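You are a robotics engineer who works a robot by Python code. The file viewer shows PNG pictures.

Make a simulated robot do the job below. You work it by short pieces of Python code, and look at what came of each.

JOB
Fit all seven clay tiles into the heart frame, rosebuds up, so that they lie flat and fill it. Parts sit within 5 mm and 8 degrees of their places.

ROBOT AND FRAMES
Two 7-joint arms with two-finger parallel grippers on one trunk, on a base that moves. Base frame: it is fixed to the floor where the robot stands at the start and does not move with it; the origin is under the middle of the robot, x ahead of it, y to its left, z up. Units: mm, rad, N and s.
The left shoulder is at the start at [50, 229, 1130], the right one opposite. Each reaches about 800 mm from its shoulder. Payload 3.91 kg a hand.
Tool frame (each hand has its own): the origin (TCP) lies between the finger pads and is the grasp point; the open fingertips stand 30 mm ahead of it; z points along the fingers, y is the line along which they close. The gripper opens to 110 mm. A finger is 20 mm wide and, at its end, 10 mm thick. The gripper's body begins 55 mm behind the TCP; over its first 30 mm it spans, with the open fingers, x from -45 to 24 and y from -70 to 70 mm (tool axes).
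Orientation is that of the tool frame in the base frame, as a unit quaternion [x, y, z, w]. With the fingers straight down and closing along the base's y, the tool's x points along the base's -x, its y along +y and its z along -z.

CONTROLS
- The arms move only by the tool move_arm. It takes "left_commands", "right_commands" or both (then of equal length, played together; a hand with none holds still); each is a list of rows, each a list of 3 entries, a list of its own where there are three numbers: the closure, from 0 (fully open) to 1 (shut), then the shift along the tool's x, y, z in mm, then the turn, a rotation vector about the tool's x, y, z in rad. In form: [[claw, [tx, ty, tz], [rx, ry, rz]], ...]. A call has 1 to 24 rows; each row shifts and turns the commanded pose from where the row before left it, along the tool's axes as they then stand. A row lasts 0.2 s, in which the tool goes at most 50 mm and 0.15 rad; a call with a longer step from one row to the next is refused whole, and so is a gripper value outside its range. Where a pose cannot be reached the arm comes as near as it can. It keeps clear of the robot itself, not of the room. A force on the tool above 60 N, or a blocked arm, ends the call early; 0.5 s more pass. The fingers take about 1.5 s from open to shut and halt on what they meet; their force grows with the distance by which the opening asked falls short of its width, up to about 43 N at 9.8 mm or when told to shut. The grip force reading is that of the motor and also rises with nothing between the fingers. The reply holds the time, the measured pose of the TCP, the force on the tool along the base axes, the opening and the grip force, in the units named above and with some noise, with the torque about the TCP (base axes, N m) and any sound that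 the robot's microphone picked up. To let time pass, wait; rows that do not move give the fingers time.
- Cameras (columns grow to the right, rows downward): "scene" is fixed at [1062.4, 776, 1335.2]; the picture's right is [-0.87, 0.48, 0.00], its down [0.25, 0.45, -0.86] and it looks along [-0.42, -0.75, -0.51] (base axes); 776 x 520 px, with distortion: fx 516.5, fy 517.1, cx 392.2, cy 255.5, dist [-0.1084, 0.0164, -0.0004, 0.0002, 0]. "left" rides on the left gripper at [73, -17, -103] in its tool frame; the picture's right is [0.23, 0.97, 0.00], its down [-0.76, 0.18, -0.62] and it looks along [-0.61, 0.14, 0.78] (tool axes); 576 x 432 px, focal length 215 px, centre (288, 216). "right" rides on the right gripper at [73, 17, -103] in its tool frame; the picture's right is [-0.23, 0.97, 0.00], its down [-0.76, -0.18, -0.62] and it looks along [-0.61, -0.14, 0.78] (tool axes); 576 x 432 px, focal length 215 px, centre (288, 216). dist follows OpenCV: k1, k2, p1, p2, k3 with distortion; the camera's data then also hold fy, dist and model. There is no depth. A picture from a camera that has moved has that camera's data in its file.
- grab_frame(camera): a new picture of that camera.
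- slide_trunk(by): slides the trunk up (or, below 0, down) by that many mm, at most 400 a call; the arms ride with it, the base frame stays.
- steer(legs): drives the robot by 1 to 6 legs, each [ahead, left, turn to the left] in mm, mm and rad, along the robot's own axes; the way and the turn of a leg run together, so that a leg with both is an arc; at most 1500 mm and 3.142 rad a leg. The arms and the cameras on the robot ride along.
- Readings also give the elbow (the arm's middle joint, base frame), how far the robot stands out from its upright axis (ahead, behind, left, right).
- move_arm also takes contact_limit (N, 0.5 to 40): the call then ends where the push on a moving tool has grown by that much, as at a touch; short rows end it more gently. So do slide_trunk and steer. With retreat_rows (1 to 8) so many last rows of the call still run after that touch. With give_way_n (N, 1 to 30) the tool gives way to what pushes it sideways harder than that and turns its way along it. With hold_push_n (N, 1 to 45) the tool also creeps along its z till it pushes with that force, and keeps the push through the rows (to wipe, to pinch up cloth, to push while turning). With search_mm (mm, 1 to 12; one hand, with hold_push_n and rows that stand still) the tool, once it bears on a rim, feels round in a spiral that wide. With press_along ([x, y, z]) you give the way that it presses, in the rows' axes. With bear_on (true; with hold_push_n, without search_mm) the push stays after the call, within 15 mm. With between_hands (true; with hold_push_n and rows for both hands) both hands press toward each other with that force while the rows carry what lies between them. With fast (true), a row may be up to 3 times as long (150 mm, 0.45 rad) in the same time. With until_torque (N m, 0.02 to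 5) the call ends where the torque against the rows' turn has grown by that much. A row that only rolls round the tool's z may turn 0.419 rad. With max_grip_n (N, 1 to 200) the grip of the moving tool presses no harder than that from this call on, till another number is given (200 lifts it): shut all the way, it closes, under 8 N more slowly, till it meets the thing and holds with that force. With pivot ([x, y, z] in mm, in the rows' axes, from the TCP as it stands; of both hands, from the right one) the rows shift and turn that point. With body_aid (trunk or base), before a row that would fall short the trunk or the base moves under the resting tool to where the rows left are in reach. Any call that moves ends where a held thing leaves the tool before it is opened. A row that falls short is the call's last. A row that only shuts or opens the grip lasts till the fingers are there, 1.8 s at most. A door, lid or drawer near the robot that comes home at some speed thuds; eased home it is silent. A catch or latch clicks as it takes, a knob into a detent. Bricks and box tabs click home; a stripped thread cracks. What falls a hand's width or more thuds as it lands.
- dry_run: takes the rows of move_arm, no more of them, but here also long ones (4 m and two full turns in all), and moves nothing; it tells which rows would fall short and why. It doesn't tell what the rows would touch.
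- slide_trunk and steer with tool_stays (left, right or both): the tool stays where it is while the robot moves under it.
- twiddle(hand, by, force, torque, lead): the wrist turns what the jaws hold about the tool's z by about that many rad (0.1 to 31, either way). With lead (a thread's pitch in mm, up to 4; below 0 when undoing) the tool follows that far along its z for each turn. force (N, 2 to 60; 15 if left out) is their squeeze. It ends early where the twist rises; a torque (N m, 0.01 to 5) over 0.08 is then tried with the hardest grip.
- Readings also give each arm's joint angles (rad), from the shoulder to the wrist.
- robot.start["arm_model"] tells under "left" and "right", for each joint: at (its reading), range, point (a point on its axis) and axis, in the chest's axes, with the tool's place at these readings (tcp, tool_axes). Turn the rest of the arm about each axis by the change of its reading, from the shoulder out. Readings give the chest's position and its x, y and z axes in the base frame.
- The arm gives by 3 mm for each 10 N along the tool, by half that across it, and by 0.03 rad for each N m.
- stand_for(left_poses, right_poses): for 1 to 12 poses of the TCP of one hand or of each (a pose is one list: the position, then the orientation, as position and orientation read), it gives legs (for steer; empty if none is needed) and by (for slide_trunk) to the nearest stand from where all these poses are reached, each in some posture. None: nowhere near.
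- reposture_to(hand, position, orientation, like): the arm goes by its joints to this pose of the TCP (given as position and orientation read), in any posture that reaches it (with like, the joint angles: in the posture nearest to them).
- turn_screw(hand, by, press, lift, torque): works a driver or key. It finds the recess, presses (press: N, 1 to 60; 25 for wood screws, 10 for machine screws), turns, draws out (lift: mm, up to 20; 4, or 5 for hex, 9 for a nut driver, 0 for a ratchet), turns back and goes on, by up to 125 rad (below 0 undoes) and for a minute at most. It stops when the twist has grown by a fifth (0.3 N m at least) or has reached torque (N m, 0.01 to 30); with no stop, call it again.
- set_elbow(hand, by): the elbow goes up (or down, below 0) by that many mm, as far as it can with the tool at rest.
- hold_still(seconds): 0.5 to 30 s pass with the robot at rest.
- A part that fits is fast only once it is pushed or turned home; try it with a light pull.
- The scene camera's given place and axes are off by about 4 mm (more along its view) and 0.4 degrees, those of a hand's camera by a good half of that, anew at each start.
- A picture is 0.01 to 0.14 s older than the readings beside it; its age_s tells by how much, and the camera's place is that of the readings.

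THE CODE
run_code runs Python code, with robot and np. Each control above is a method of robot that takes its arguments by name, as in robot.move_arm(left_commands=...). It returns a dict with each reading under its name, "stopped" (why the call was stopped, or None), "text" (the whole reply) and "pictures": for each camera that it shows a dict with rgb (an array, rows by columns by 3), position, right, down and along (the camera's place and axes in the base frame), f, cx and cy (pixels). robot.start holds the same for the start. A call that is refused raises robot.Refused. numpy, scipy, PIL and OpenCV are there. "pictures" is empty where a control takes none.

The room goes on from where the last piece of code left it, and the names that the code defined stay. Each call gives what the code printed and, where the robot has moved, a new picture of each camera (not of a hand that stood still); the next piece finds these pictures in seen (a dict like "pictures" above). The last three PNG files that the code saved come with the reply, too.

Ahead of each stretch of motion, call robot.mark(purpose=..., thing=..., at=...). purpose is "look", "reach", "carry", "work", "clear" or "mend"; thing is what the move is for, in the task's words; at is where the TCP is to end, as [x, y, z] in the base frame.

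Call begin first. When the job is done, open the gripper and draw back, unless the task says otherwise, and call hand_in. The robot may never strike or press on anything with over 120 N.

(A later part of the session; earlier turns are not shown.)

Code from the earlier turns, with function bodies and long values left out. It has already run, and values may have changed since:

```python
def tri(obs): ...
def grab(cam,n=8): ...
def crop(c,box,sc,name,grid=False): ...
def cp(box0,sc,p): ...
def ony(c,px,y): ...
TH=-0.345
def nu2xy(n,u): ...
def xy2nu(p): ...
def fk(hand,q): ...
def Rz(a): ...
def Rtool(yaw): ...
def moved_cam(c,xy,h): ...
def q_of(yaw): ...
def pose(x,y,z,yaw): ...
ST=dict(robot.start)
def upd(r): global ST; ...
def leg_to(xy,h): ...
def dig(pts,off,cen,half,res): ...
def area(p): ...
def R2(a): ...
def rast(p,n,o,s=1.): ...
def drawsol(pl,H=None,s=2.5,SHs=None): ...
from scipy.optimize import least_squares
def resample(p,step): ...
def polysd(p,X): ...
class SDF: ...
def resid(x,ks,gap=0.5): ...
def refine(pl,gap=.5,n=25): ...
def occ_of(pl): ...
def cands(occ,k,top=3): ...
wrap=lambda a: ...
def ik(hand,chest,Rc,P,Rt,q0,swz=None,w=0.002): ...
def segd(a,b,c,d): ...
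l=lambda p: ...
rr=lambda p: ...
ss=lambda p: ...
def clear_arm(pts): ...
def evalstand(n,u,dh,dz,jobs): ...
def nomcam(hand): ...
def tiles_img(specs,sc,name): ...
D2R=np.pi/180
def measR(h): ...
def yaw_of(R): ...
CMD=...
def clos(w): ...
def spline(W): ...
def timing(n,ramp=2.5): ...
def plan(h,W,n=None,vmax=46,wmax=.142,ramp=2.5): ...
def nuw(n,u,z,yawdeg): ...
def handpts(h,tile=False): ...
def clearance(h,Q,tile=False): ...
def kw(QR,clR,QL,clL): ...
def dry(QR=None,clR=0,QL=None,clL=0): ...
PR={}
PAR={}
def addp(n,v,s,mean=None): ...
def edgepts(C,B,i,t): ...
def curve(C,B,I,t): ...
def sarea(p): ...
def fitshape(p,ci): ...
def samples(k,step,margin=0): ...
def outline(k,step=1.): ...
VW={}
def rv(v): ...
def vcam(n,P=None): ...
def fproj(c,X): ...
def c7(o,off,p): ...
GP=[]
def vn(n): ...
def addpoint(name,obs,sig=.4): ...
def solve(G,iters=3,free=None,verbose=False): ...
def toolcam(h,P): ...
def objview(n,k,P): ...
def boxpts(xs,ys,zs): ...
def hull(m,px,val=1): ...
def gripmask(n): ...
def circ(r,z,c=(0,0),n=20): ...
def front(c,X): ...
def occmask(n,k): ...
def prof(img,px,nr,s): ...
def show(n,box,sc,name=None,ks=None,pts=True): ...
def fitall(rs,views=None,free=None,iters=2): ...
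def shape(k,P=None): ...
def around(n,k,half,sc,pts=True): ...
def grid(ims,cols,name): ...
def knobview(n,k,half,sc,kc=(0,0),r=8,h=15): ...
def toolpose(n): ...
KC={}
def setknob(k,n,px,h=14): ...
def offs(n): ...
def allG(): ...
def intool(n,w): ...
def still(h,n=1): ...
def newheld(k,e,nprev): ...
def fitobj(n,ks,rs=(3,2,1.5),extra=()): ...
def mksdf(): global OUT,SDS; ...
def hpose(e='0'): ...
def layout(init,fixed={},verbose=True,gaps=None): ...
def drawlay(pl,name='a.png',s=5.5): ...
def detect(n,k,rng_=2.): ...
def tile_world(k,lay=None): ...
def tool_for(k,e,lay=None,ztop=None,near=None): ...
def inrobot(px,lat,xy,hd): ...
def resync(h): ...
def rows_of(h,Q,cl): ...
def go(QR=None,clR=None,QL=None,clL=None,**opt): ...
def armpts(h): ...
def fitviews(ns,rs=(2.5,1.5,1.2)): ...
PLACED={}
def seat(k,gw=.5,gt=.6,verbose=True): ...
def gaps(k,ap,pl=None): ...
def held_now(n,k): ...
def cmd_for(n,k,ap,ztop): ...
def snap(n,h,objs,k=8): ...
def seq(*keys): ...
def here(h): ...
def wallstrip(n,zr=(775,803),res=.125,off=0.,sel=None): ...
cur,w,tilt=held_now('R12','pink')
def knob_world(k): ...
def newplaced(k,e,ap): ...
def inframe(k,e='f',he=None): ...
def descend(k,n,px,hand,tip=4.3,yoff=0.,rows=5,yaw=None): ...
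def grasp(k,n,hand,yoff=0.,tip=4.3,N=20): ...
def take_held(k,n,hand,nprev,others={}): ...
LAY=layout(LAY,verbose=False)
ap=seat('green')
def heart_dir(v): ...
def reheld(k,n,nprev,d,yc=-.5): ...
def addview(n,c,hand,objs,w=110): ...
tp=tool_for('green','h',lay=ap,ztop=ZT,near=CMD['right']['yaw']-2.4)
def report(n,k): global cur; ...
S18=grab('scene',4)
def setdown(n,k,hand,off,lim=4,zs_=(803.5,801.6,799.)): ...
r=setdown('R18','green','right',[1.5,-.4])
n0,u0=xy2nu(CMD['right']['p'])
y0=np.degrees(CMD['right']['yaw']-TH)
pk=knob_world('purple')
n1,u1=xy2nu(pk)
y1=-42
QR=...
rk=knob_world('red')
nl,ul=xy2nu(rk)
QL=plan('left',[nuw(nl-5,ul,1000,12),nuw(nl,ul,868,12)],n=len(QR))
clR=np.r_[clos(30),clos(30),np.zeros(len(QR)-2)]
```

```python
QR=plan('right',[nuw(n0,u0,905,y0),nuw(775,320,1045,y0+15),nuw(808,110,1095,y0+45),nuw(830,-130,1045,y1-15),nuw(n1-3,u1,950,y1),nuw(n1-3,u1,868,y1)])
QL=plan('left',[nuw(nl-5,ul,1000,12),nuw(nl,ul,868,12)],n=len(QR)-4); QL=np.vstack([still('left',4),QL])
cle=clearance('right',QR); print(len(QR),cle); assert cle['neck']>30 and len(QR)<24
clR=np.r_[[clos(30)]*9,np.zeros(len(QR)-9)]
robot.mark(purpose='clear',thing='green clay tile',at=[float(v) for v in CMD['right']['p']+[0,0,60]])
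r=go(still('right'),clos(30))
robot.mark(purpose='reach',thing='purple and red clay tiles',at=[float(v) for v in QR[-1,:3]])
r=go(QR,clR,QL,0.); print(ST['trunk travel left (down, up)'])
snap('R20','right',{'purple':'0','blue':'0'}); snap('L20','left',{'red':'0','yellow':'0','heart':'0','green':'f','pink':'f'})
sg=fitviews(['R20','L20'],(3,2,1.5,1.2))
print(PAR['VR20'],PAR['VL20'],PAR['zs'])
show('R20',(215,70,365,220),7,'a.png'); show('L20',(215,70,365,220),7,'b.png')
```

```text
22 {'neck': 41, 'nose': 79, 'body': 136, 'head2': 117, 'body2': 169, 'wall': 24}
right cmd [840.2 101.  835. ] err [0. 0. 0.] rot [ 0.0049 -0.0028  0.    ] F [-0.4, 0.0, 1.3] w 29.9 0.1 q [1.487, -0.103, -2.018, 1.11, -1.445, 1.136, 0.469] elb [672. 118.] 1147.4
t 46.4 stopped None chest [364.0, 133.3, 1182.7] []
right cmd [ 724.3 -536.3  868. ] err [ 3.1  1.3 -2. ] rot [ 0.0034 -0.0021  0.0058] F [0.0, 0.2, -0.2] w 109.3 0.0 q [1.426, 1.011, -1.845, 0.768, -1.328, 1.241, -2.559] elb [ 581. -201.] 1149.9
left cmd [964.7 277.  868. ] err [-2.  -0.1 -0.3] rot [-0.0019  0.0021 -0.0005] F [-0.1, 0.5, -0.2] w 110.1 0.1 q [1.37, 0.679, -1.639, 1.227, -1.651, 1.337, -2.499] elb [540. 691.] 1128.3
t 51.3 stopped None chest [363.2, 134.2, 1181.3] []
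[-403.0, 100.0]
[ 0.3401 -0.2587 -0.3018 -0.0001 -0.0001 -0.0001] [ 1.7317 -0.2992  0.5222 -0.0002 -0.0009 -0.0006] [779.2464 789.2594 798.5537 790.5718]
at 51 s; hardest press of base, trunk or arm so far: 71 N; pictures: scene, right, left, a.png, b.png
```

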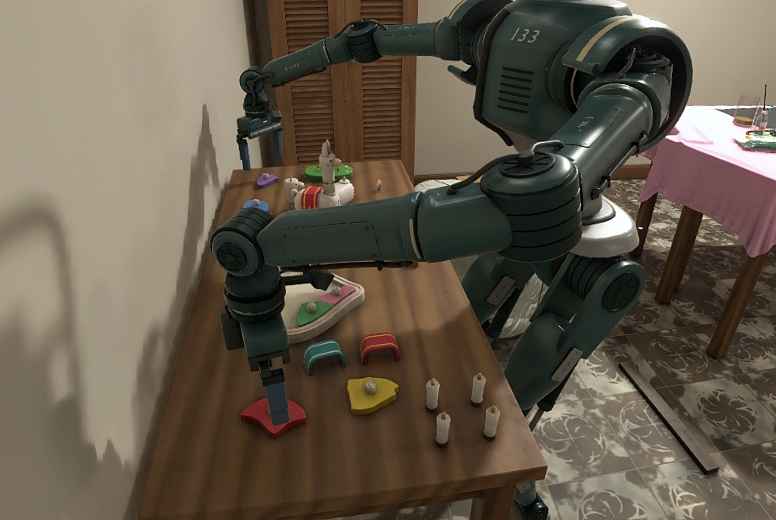

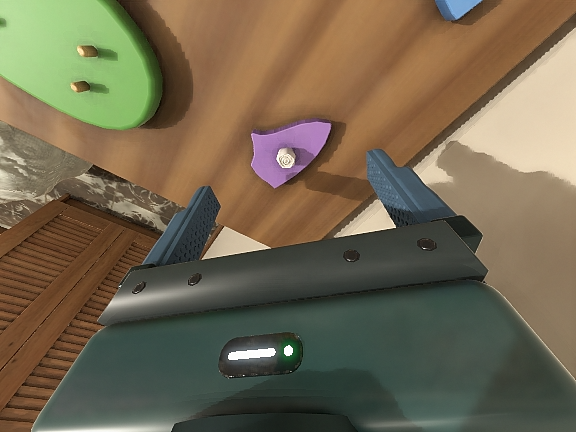

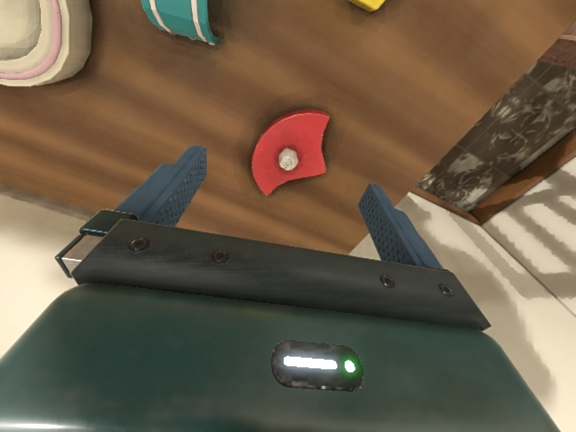

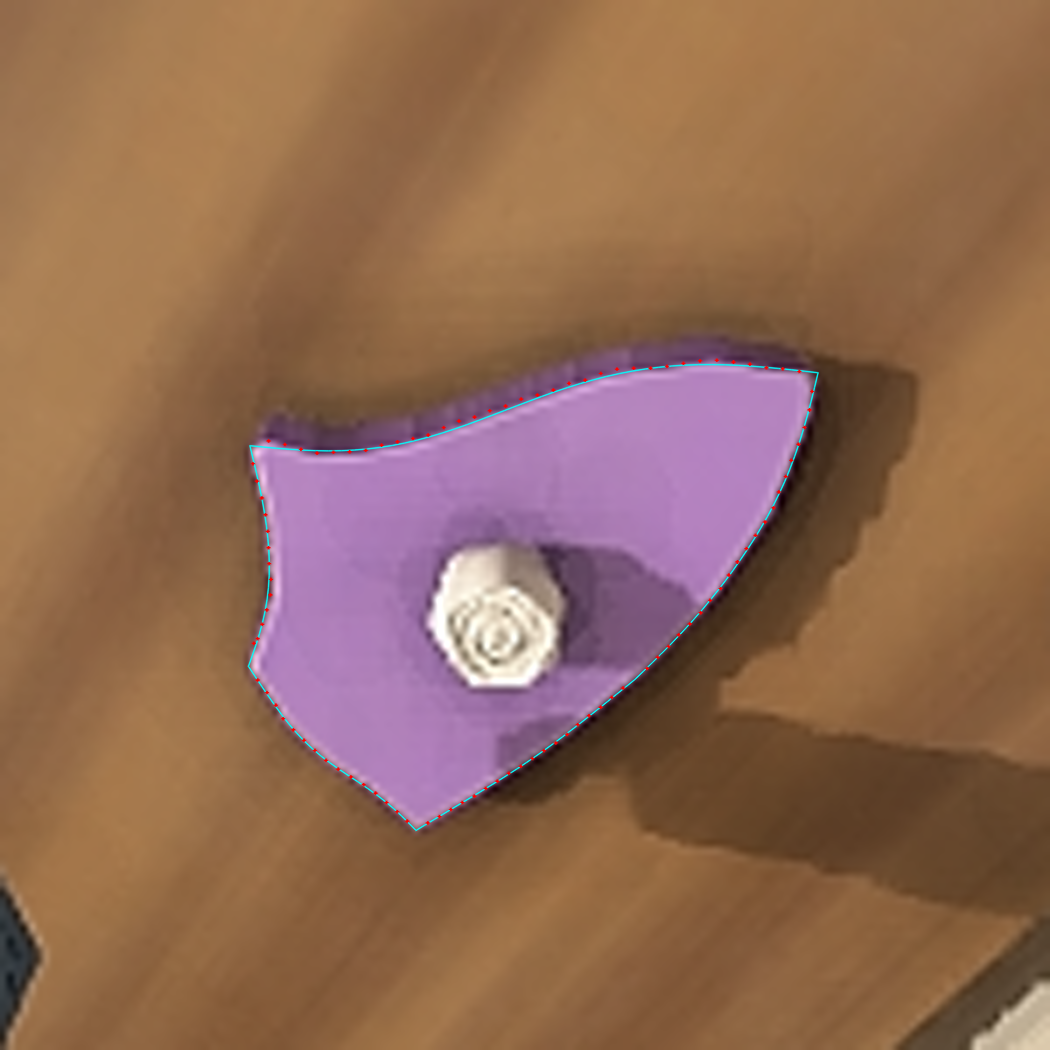

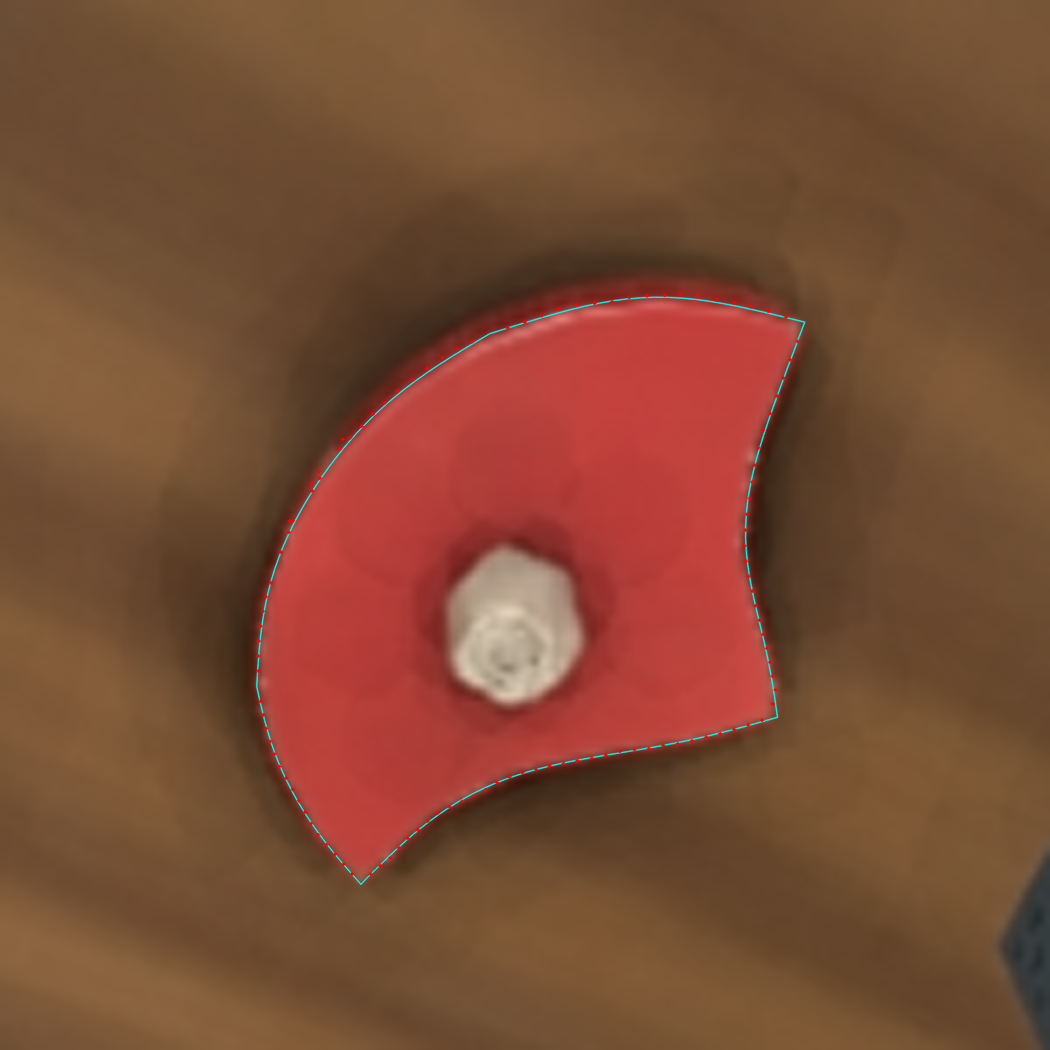

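```python
PR['zs'][1][3]=10
GP.append((('zt',),['zs'],lambda P:np.array([(P['zs'][3]+P['zs'][1]-P['zs'][0]-P['zs'][2]-2.4)/.2])))
sg=solve(allG(),2); print(PAR['zs'],PAR['Mleft'],PAR['Mright'])
def zt(): return PAR['zs'][2]+2.4
def setdown(n,k,hand,off,lim=4,dz=(3.2,1.3,-1.3)):
    z=zt()+np.array(dz); qa=cmd_for(n,k,(ap[0],ap[1]+off),z[0]); qb=cmd_for(n,k,ap,z[1]); qc=cmd_for(n,k,ap,z[2])
    Q=seq(here(hand),(qa,3),(qb,2),(qb,1),(qc,3))
    r=go(**({'QR':Q,'clR':1.} if hand=='right' else {'QL':Q,'clL':1.}),contact_limit=lim); CMD[hand]['tilt']=np.zeros(3); return r
def report(n,k):
    global cur
    cur,w,tilt=held_now(n,k); print('now',np.degrees(wrap(cur[0]-ap[0])).round(2),(cur[1]-ap[1]).round(2),'over floor',(w[2]-zt()).round(2),'tilt',tilt.round(4),'inhand',PAR['T'+k+VW[n]['objs'][k]],'V',PAR['V'+n]); gaps(k,cur)
Q,cl=descend('red','L20',cp((215,70),7,(510,652)),'left')
robot.mark(purpose='reach',thing='red clay tile',at=[float(v) for v in Q[-1,:3]])
r=go(QL=Q,clL=cl)
snap('L21','left',{'red':'0','heart':'0'}); sg=fitviews(['L21'],(2.5,1.5,1.2))
print('knob base in tool',intool('L21',knob_world('red')),offs('L21'))
show('L21',(220,100,360,240),7,'a.png')
```

```text
[779.2343 789.2486 798.5413 790.9228] [ 0.2866  0.8246  2.0065  0.0023 -0.0011  0.0014] [ 0.9856 -0.3453 -2.3958  0.0035 -0.0005 -0.0009]
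knob [966.6781 276.8711 803.2486] offs [-1.4074 -0.2268 -1.2208] {'neck': 399, 'nose': 407, 'body': 390, 'head2': 562, 'body2': 545, 'wall': 89}
left cmd [968.1 277.1 824.8] err [-0.4 -0.4 -1. ] rot [-0.0017  0.0041 -0.0005] F [0.0, 0.0, 0.8] w 33.0 0.0 q [1.318, 0.628, -1.691, 1.127, -1.641, 1.244, -2.539] elb [550. 678.] 1112.4
t 52.8 stopped None chest [363.3, 134.1, 1181.1] []
knob base in tool [-0.3     0.3019 34.6511] [-1.4598 -0.5232 -0.7671]
at 53 s; hardest press of base, trunk or arm so far: 71 N; pictures: scene, left, a.png
```

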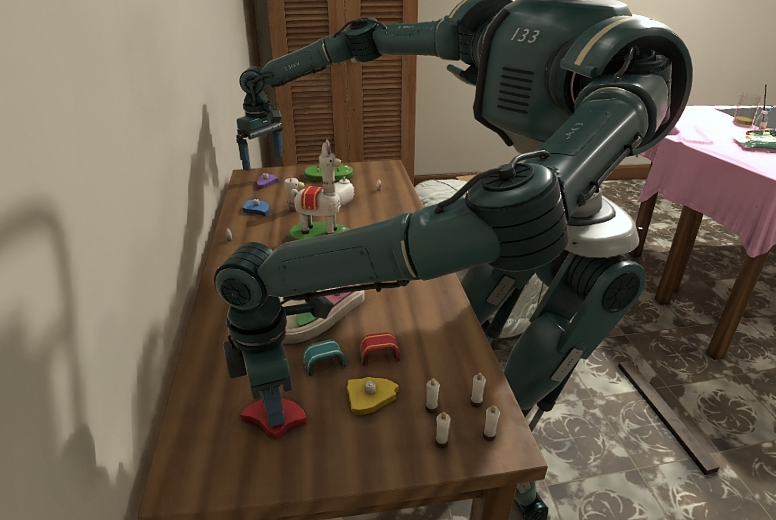

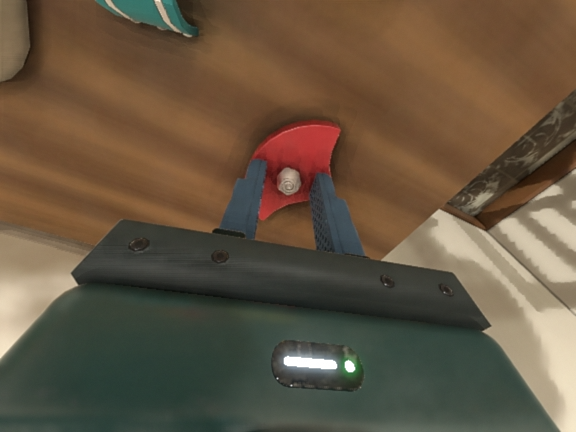

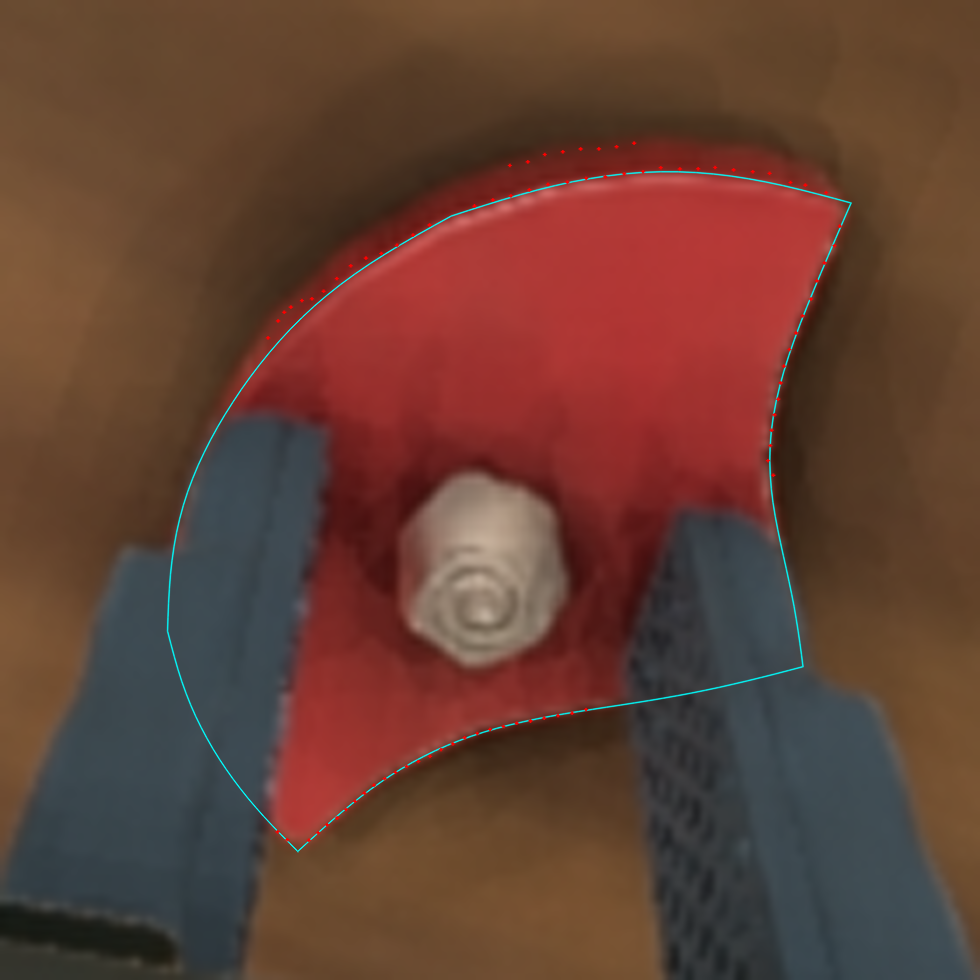

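```python
d=grasp('red','L21','left')
def take_held(k,n,hand,nprev,d,yc,others={}):
    snap(n,hand,{k:'h',**others}) if False else None
    c=grab(hand,8); newheld(k,'h',nprev); addview(n,c,hand,{k:'h',**others},w=ST[hand+'_width']); reheld(k,n,nprev,d,yc)
take_held('red','L22','left','L21',d,0.)
mksdf(); LAY=layout(LAY); PLACED={k:inframe(k) for k in PLACED}; ap=seat('red')
def plan_carry(k,hand,off,mids,near,corr=(0,0,0),vmax=46,up=17):
    global tp
    tp=tool_for(k,'h',lay=ap,ztop=zt(),near=CMD[hand]['yaw']+near); y0=np.degrees(CMD[hand]['yaw']-TH); y1=np.degrees(tp[3]-TH)
    hov=tp+heart_dir(off)+[0,0,up,0]-np.r_[corr,0]; n0,u0=xy2nu(CMD[hand]['p']); n1,u1=xy2nu(hov); print('from',n0,u0,y0,'to',n1,u1,y1)
    W=[nuw(n0,u0,CMD[hand]['p'][2]+mids[0],y0)]+[nuw(n,u,z,y0+(y1-y0)*f) for n,u,z,f in mids[1:]]+[nuw(n1,u1,hov[2]+35,y1),hov]
    Q=plan(hand,W,vmax=vmax); print(len(Q),clearance(hand,Q,True)); return Q
QL=plan_carry('red','left',[0,-2.5],[45,(812,540,890,.3),(810,420,895,.85)],2.2,corr=(-1.4,-.4,-.8))
dry(QL=QL,clL=1.)
show('L22',(220,100,360,240),6,'a.png'); drawlay(LAY,'b.png')
```

```text
correct by [0. 0. 0.]
left cmd [968.1 277.1 824.8] err [-0.5 -0.5 -1.2] rot [-0.0017  0.0041 -0.0005] F [0.2, -0.3, -0.3] w 13.9 21.1 q [1.318, 0.628, -1.691, 1.127, -1.641, 1.244, -2.538] elb [550. 678.] 1112.4
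t 54.4 stopped None chest [363.3, 134.2, 1181.1] []
in hand prior [ 1.3784 -0.7841 34.662   0.0017 -0.0057  0.1352] 
        fit [ 1.3273 -0.5465 34.536   0.0022 -0.0059  0.1335]
gaps wall,tile [1.3787 1.02  ]
   ('red', 'wall') min 0.7 mean 1.2 max 1.5
   ('red', 'yellow') min 0.4 mean 0.8 max 1.4
   ('green', 'wall') min 1.2 mean 1.3 max 1.5
   ('green', 'red') min 0.8 mean 1.0 max 1.2
   ('green', 'yellow') min 0.8 mean 1.0 max 1.2
   ('green', np.str_('pink')) min 0.9 mean 1.0 max 1.1
   ('yellow', 'wall') min -1.0 mean 0.5 max 1.5
   (np.str_('pink'), 'wall') min 1.1 mean 1.5 max 1.9
   (np.str_('pink'), 'yellow') min 0.9 mean 1.1 max 1.2
   (np.str_('blue'), 'wall') min 0.1 mean 1.6 max 2.5
   (np.str_('blue'), 'yellow') min 0.9 mean 1.0 max 1.4
   (np.str_('blue'), np.str_('purple')) min 0.8 mean 1.2 max 1.5
   (np.str_('purple'), 'wall') min 1.0 mean 1.5 max 1.7
   (np.str_('purple'), 'yellow') min 0.6 mean 0.8 max 1.0
   (np.str_('orange'), 'wall') min 1.1 mean 1.3 max 1.4
   (np.str_('orange'), 'yellow') min 0.8 mean 0.9 max 1.1
   (np.str_('orange'), np.str_('pink')) min 0.5 mean 1.1 max 1.7
   (np.str_('orange'), np.str_('purple')) min 1.2 mean 1.3 max 1.4
red seat vs nominal [-0.34  1.38] 2.43
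   gaps: | wall 0.1/1.0/1.6 | green 0.5/1.5/3.1
from 817.3280192475215 588.1732906449804 12.000000000000002 to 808.4222529883244 379.27088543871986 140.6251947295841
19 {'neck': 201, 'nose': 213, 'body': 197, 'head2': 352, 'body2': 348, 'wall': 63}
every row is in reach
at 54 s; hardest press of base, trunk or arm so far: 71 N; pictures: scene, left, a.png, b.png
```

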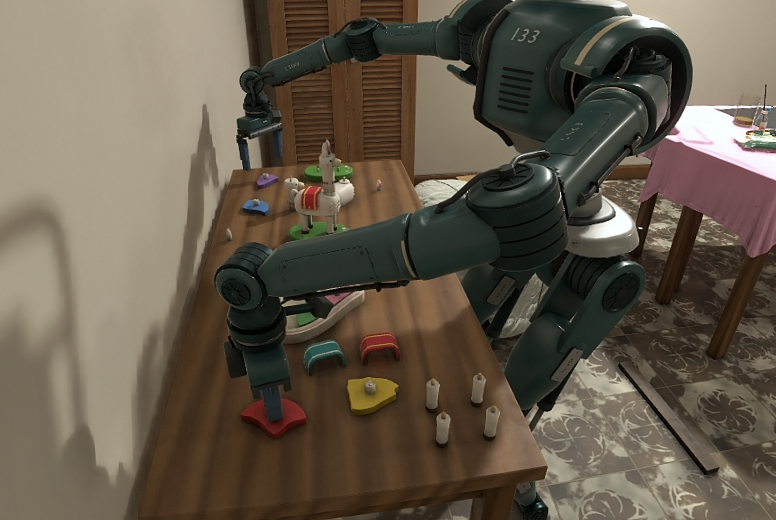

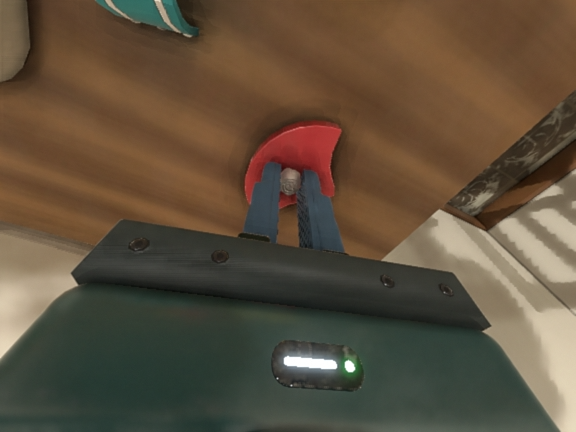

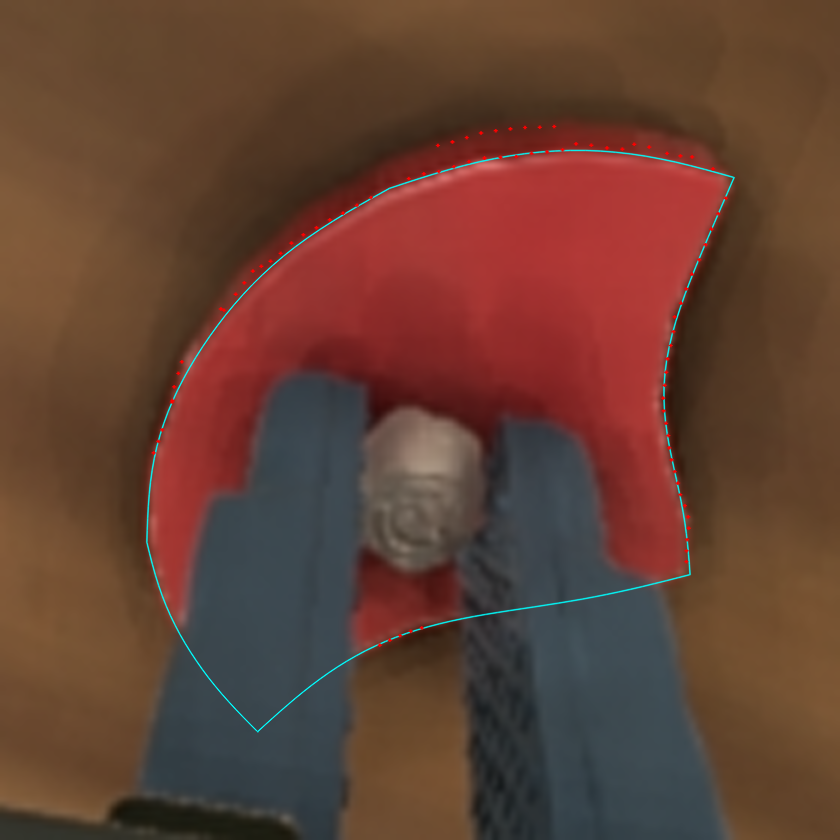

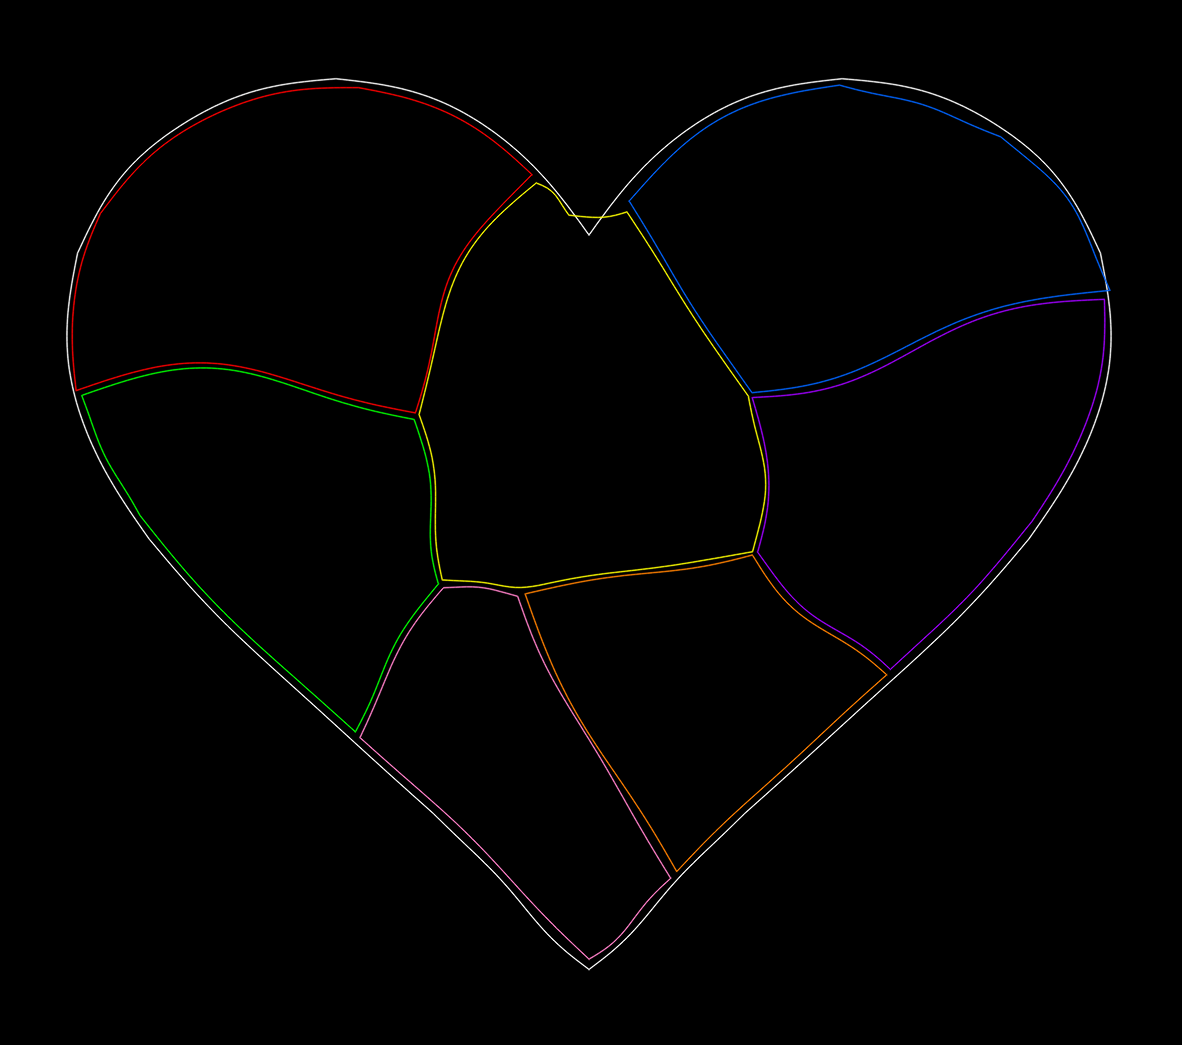

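```python
for k in PLACED: print(k,np.degrees(wrap(PLACED[k][0]-LAY[k][0])).round(2),(PLACED[k][1]-LAY[k][1]).round(2))
def seat(k,gw=.75,gt=.7,wt=.35,verbose=True):
    S=curve(*shape(k),*samples(k,2.,2.))[0]; nm=['wall']+[j for j in PLACED if j!=k]
    def D(a,p,pl):
        W=S@R2(a).T+p; return np.array([-SDS['heart'](W)]+[SDS[j]((W-pl[j][1])@R2(pl[j][0])) for j in nm[1:]])
    d0=D(*LAY[k],LAY); j=d0.argmin(0); use=d0.min(0)<2.2; ar=np.arange(len(S)); g_=np.where(j==0,gw,gt); w_=np.where(j==0,1,wt)
    def f(x):
        d=D(x[0]/30,x[1:],PLACED)[j,ar]; return np.r_[((d-g_)*w_)[use],3*np.minimum(d-.4,0)[use],np.array([2.,.5,.5])*(x-[LAY[k][0]*30,*LAY[k][1]])]
    s=least_squares(f,[LAY[k][0]*30,*LAY[k][1]],diff_step=1e-3); a,p=s.x[0]/30,s.x[1:]
    if verbose: print(k,'seat vs nominal',(p-LAY[k][1]).round(2),round(np.degrees(a-LAY[k][0]),2)); gaps(k,(a,p))
    return a,p
ap=seat('red')
for off in ([0,-2.5],[-.7,-2],[-1,-1.5],[-.5,-1.5]): print(off); gaps('red',(ap[0],ap[1]+off))
```

```text
pink -0.97 [-0.05  0.36]
green -0.33 [-1.25  0.01]
red seat vs nominal [0.31 0.4 ] 0.97
   gaps: | wall 0.4/0.9/1.1 | green 1.9/2.4/3.2
[0, -2.5]
   gaps: | wall -0.7/1.7/3.4 | green 1.1/2.6/3.7
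[-0.7, -2]
   gaps: | wall 0.1/2.0/3.0 | green 0.6/1.9/2.9
[-1, -1.5]
   gaps: | wall 0.7/2.0/2.6 | green 0.4/1.5/2.5
[-0.5, -1.5]
   gaps: | wall 0.3/1.7/2.5 | green 0.9/2.0/3.0
at 54 s; hardest press of base, trunk or arm so far: 71 N; pictures: none, as the robot has not moved
```

```python
QL=plan_carry('red','left',[-1,-1],[45,(812,540,890,.3),(810,420,895,.85)],2.2,corr=(-1.0,-.4,-.8))
robot.mark(purpose='carry',thing='red clay tile',at=[float(v) for v in tp[:3]])
r=go(QL=QL,clL=1.); print(ST['trunk travel left (down, up)'])
snap('L23','left',{'red':'h','heart':'0','pink':'f','green':'f'}); sg=fitviews(['L23'],(3,2,1.5,1.2))
PLACED={k:inframe(k) for k in PLACED}; report('L23','red')
show('L23',(150,40,400,250),5,'a.png')
```

```text
from 817.3280192475215 588.1732906449804 12.000000000000002 to 807.7086820050023 379.6889804770818 139.1565175991305
19 {'neck': 200, 'nose': 212, 'body': 197, 'head2': 352, 'body2': 349, 'wall': 64}
left cmd [888.5  84.2 853.3] err [-1.6 -1.1  0.2] rot [ 0.0017 -0.001  -0.001 ] F [0.1, 0.9, -0.9] w 13.9 21.1 q [1.323, 0.288, -1.63, 1.25, -1.758, 1.377, 0.143] elb [599. 590.] 1106.4
t 58.7 stopped None chest [363.3, 134.2, 1181.1] []
[-403.0, 100.0]
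now 0.24 [-0.53 -0.22] over floor 17.28 tilt [0.003  0.0081 0.    ] inhand [ 1.231  -0.6554 34.7695  0.0028 -0.0061  0.1385] V [-0.916  -0.1298  0.4713  0.0013 -0.0013  0.0005]
   gaps: | wall 0.6/1.2/1.5 | green 0.7/1.2/2.3
at 59 s; hardest press of base, trunk or arm so far: 71 N; pictures: scene, left, a.png
```

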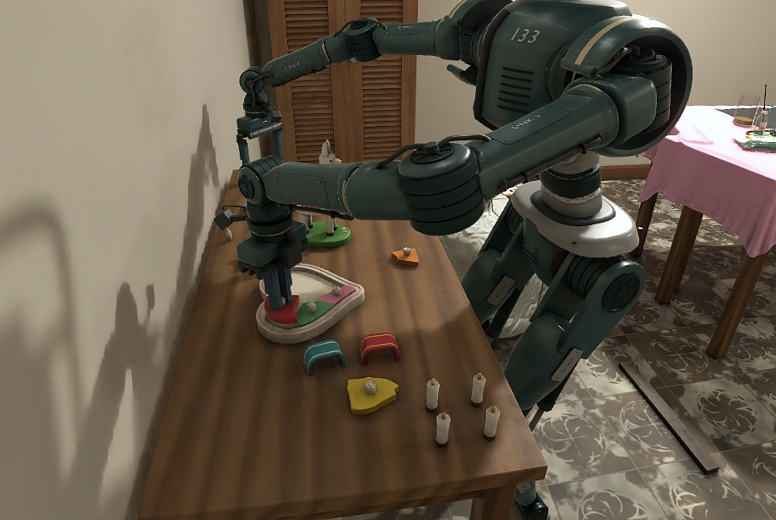

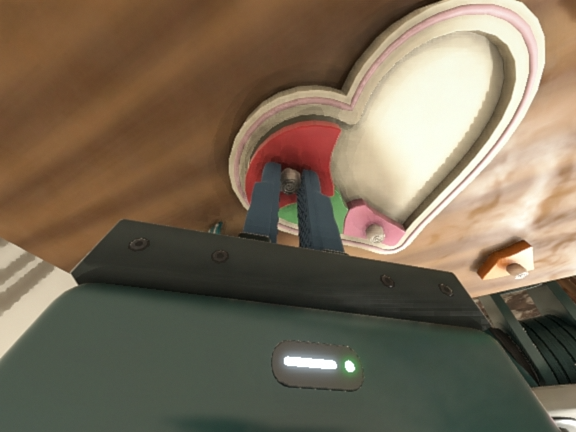

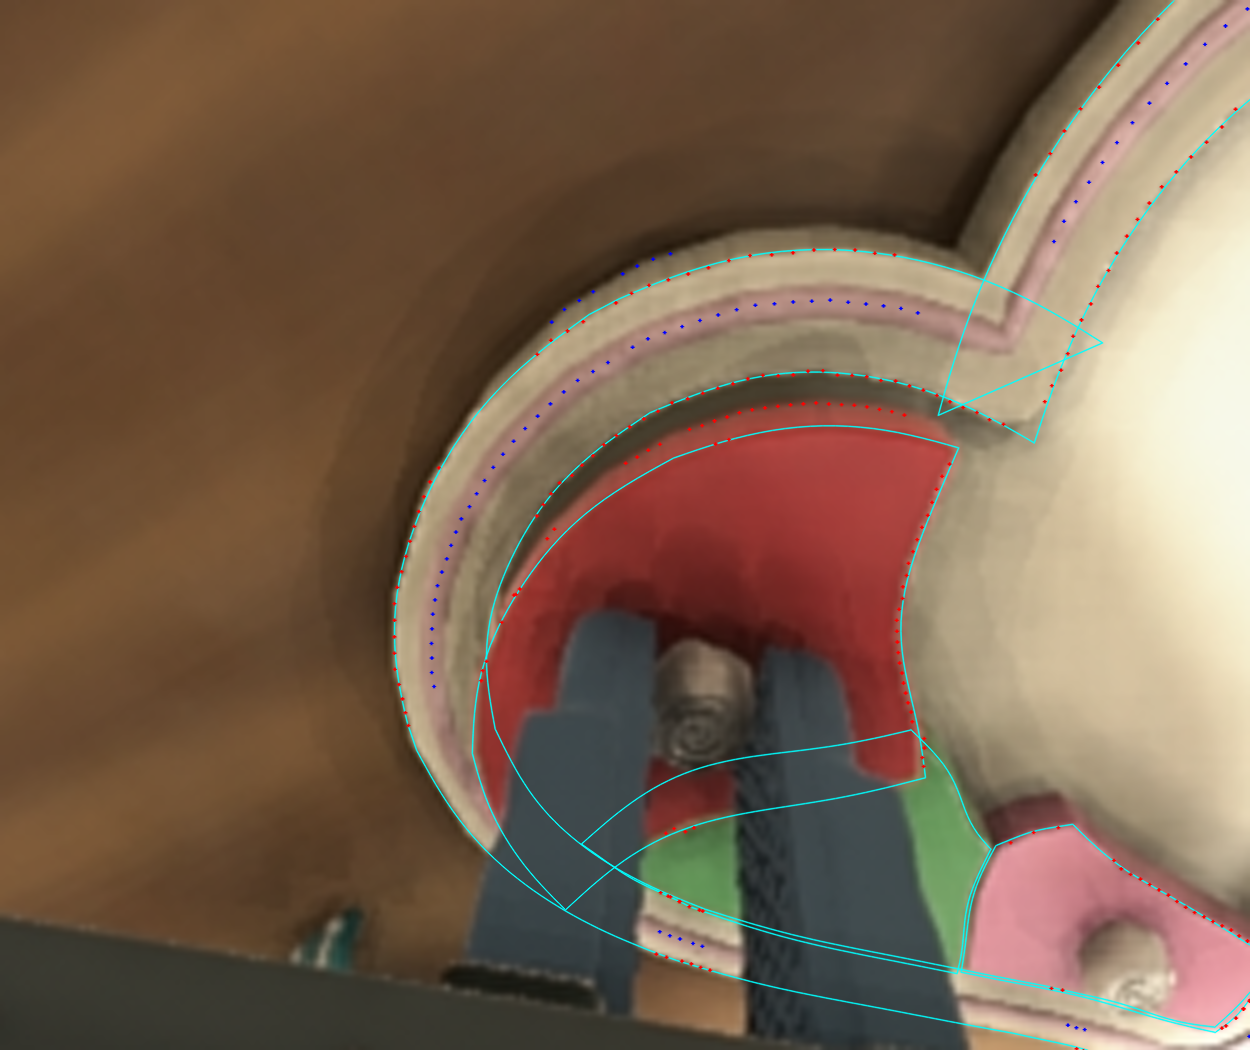

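```python
P0={'pink':(LAY['pink'][0]-.97*D2R,LAY['pink'][1]+[-.05,.36]),'green':(LAY['green'][0]-.33*D2R,LAY['green'][1]+[-1.25,.01])}
FE={'pink':'f','green':'f'}
def pin():
    for k,ap_ in P0.items():
        a,p=tile_world(k,ap_); T=PAR['T'+k+FE[k]]; PR['T'+k+FE[k]]=(np.r_[p,T[2]+wrap(a-T[2])],np.array([.4,.4,.01]))
_fitviews=fitviews
def fitviews(ns,rs=(2.5,1.5,1.2)):
    pin(); return _fitviews(ns,rs)
fitviews(['L23'],(1.5,)); PLACED={k:inframe(k,FE[k]) for k in P0}
for k in PLACED: print(k,np.degrees(wrap(PLACED[k][0]-P0[k][0])).round(2),(PLACED[k][1]-P0[k][1]).round(2))
report('L23','red')
def setdown(n,k,hand,off,lim=4,dz=(3.2,1.3,-1.3)):
    z=zt()+np.array(dz); q0=cmd_for(n,k,(ap[0],ap[1]+off),zt()+13); qa=cmd_for(n,k,(ap[0],ap[1]+off),z[0]); qb=cmd_for(n,k,ap,z[1]); qc=cmd_for(n,k,ap,z[2])
    Q=seq(here(hand),(q0,2),(qa,3),(qb,2),(qc,3))
    r=go(**({'QR':Q,'clR':1.} if hand=='right' else {'QL':Q,'clL':1.}),contact_limit=lim); CMD[hand]['tilt']=np.zeros(3); return r
r=setdown('L23','red','left',[-.7,-.7])
snap('L24','left',{'red':'h','heart':'0','pink':'f','green':'f'}); sg=fitviews(['L24'],(2,1.5,1.2))
report('L24','red')
show('L24',(190,80,400,260),6,'a.png',pts=False)
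```

```text
pink 0.17 [ 0.01 -0.05]
green -0.08 [ 0.11 -0.16]
now 0.2 [-0.52 -0.2 ] over floor 17.2 tilt [0.0028 0.0081 0.    ] inhand [ 1.2233 -0.6489 34.8085  0.0028 -0.006   0.138 ] V [-0.9584 -0.1186  0.5074  0.0012 -0.0013  0.0003]
   gaps: | wall 0.6/1.2/1.5 | green 1.2/1.7/2.7
left cmd [889.1  84.2 834.8] err [-0.8  0.6  1.5] rot [ 0.0017 -0.001   0.0008] F [0.0, -0.2, 2.5] w 13.9 20.4 q [1.297, 0.274, -1.641, 1.213, -1.772, 1.347, 0.126] elb [600. 585.] 1097.0
t 60.9 stopped None chest [363.1, 134.2, 1181.2] []
now 0.15 [ 0.5 -0.3] over floor 0.52 tilt [0.002  0.0026 0.    ] inhand [ 1.2062 -0.6689 34.8088  0.0029 -0.0057  0.1357] V [-1.6849  0.6797 -0.3313 -0.0022  0.0002  0.0031]
   gaps: | wall 0.2/0.6/0.9 | green 2.2/2.7/3.7
at 61 s; hardest press of base, trunk or arm so far: 71 N; pictures: scene, left, a.png
```

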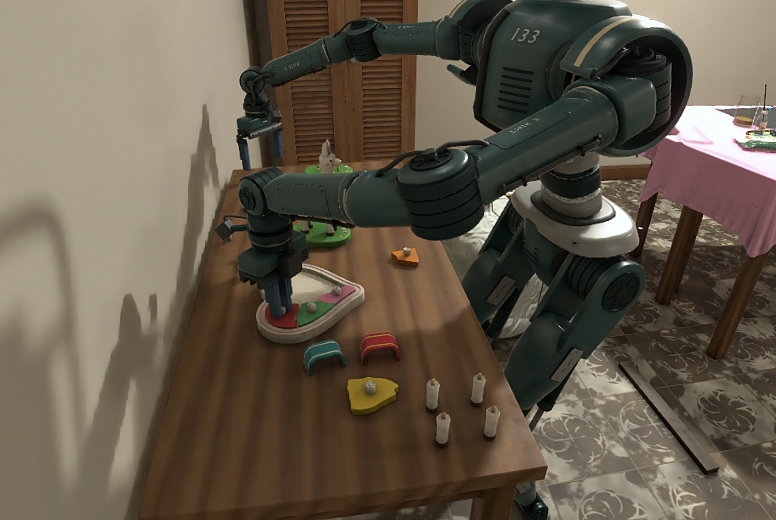

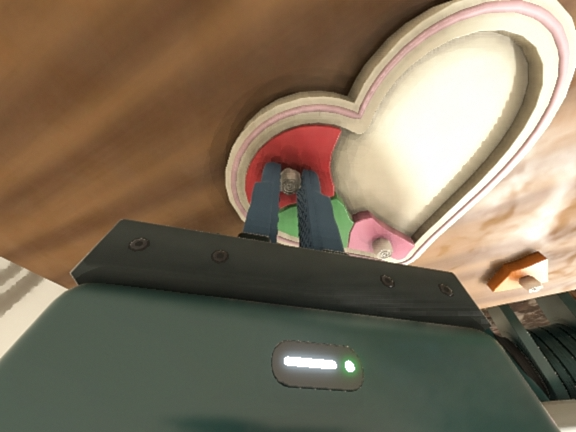

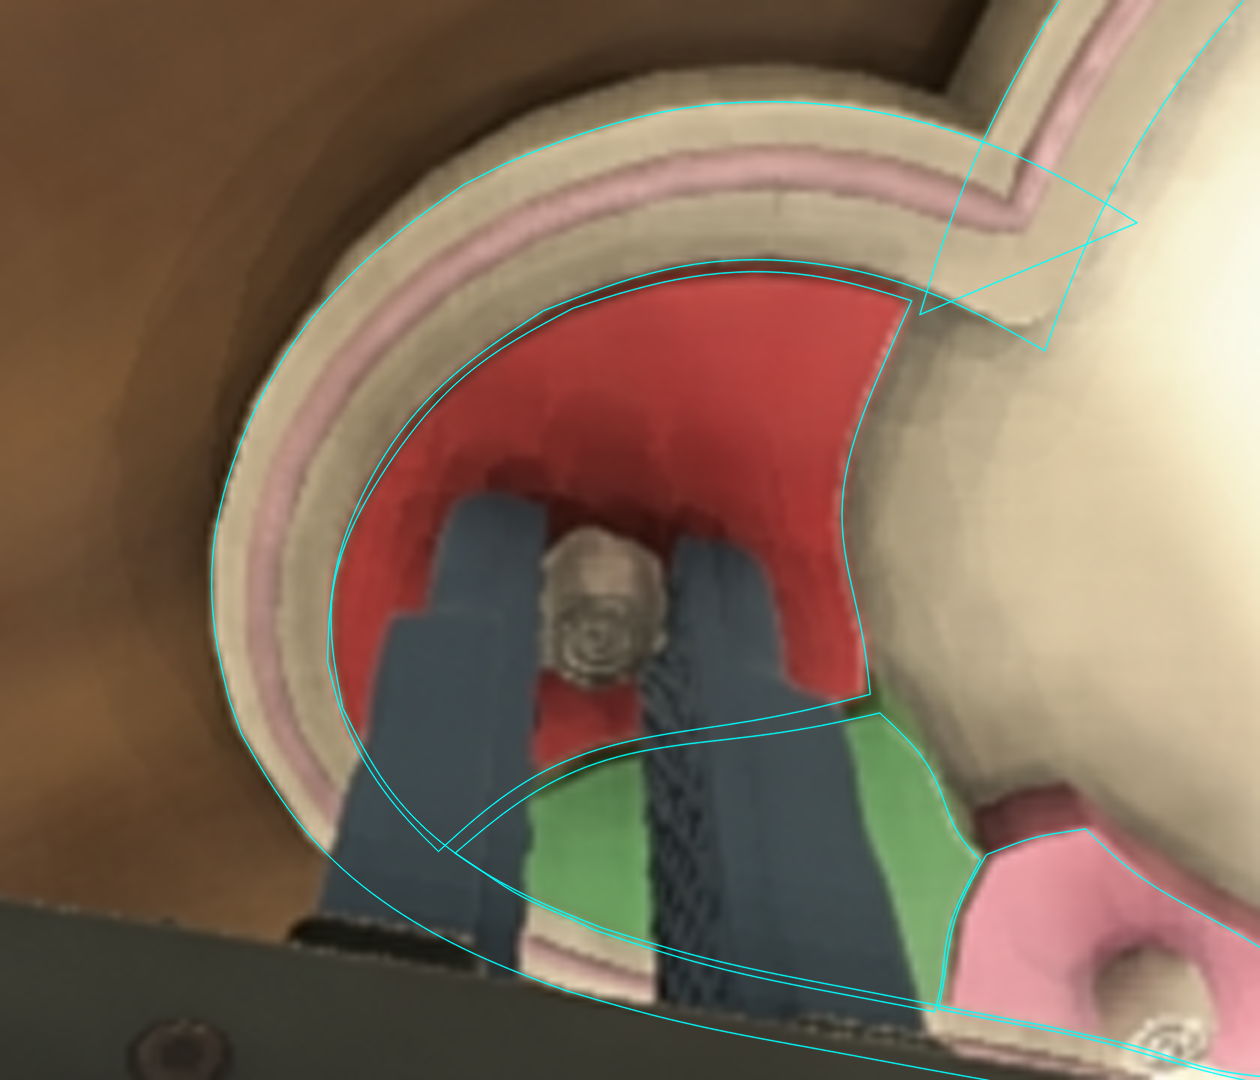

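```python
P0['red']=cur; FE['red']='f'; newplaced('red','f',cur); PLACED['red']=cur
ok_=knob_world('orange')
def finger_room(k,yaw,w=30):
    a,p=tile_world(k); c=p+R2(a)@KC.get(k,np.zeros(2)); out={}
    for j in LAY:
        if j==k or (j not in PLACED): continue
        aj,pj=tile_world(j); v=(pj+R2(aj)@KC.get(j,np.zeros(2))-c)@R2(yaw)
        out[str(j)]=round(float(np.hypot(max(abs(v[0])-10.5,0),max(abs(v[1])-w/2-11,0))-8.5))
    return out
for yd in (90,110,130,150,170,185): print(yd,clearance('left',[[*ok_[:2],823,TH+yd*D2R],[*ok_[:2],865,TH+yd*D2R]]),finger_room('orange',TH+yd*D2R+wrap(tile_world('orange')[0])))
```

```text
90 {'neck': 71, 'nose': 56, 'body': 60, 'head2': 238, 'body2': 173, 'wall': 345} {'red': 91, 'green': 53, 'pink': 1}
110 {'neck': 56, 'nose': 38, 'body': 45, 'head2': 232, 'body2': 178, 'wall': 330} {'red': 90, 'green': 61, 'pink': 1}
130 {'neck': 56, 'nose': 43, 'body': 46, 'head2': 240, 'body2': 181, 'wall': 318} {'red': 82, 'green': 63, 'pink': 9}
150 {'neck': 60, 'nose': 46, 'body': 50, 'head2': 245, 'body2': 195, 'wall': 307} {'red': 76, 'green': 56, 'pink': 15}
170 {'neck': 76, 'nose': 68, 'body': 65, 'head2': 253, 'body2': 190, 'wall': 309} {'red': 75, 'green': 49, 'pink': 17}
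185 {'neck': 74, 'nose': 57, 'body': 62, 'head2': 251, 'body2': 189, 'wall': 315} {'red': 76, 'green': 47, 'pink': 15}
at 61 s; hardest press of base, trunk or arm so far: 71 N; pictures: none, as the robot has not moved
```

```python
def release(hand,k,w=30):
    robot.mark(purpose='clear',thing=k+' clay tile',at=[float(v) for v in CMD[hand]['p']+[0,0,50]])
    return go(**({'QR':still(hand),'clR':clos(w)} if hand=='right' else {'QL':still(hand),'clL':clos(w)}))
n0,u0=xy2nu(CMD['left']['p']); y0=np.degrees(CMD['left']['yaw']-TH); n1,u1=xy2nu(ok_); y1=146
QL=plan('left',[nuw(n0,u0,895,y0),nuw(700,330,910,y0+2),nuw(n1+10,u1+20,900,y1),nuw(n1,u1,866,y1)])
cle=clearance('left',QL); print(len(QL),cle); assert min(cle.values())>25
clL=np.r_[[clos(30)]*2,np.zeros(len(QL)-2)]
rr_=dry(QL=QL,clL=clL); assert 'every row' in rr_['text']
release('left','red')
robot.mark(purpose='reach',thing='orange clay tile',at=[float(ok_[0]),float(ok_[1]),823.])
r=go(QL=QL,clL=clL)
snap('L25','left',{'orange':'0','heart':'0','pink':'f','green':'f','red':'f'}); sg=fitviews(['L25'],(3,2,1.5,1.2))
print(PAR['VL25'],offs('L25'))
show('L25',(215,70,365,220),7,'a.png')
```

```text
10 {'neck': 60, 'nose': 45, 'body': 74, 'head2': 255, 'body2': 212, 'wall': 65}
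every row is in reach
left cmd [889.1  84.2 834.8] err [-1.3 -0.7  0.2] rot [ 0.0017 -0.001   0.0008] F [-0.1, 0.7, -0.2] w 30.2 0.1 q [1.295, 0.276, -1.642, 1.216, -1.775, 1.344, 0.127] elb [599. 584.] 1096.9
t 61.7 stopped None chest [363.3, 134.2, 1181.1] []
left cmd [595.5   0.8 866. ] err [-0.3  1.8  0.3] rot [0.0027 0.0009 0.0004] F [0.1, 0.6, -0.4] w 109.6 0.1 q [1.239, 0.0, -1.744, 1.89, -1.939, 1.518, 1.21] elb [609. 499.] 1078.6
t 64.2 stopped None chest [365.5, 132.8, 1182.7] []
[-2.0316 -1.0589 -0.8739 -0.0006  0.001   0.0003] [ 0.7549  1.4257 -0.0525]
at 64 s; hardest press of base, trunk or arm so far: 71 N; pictures: scene, left, a.png
```

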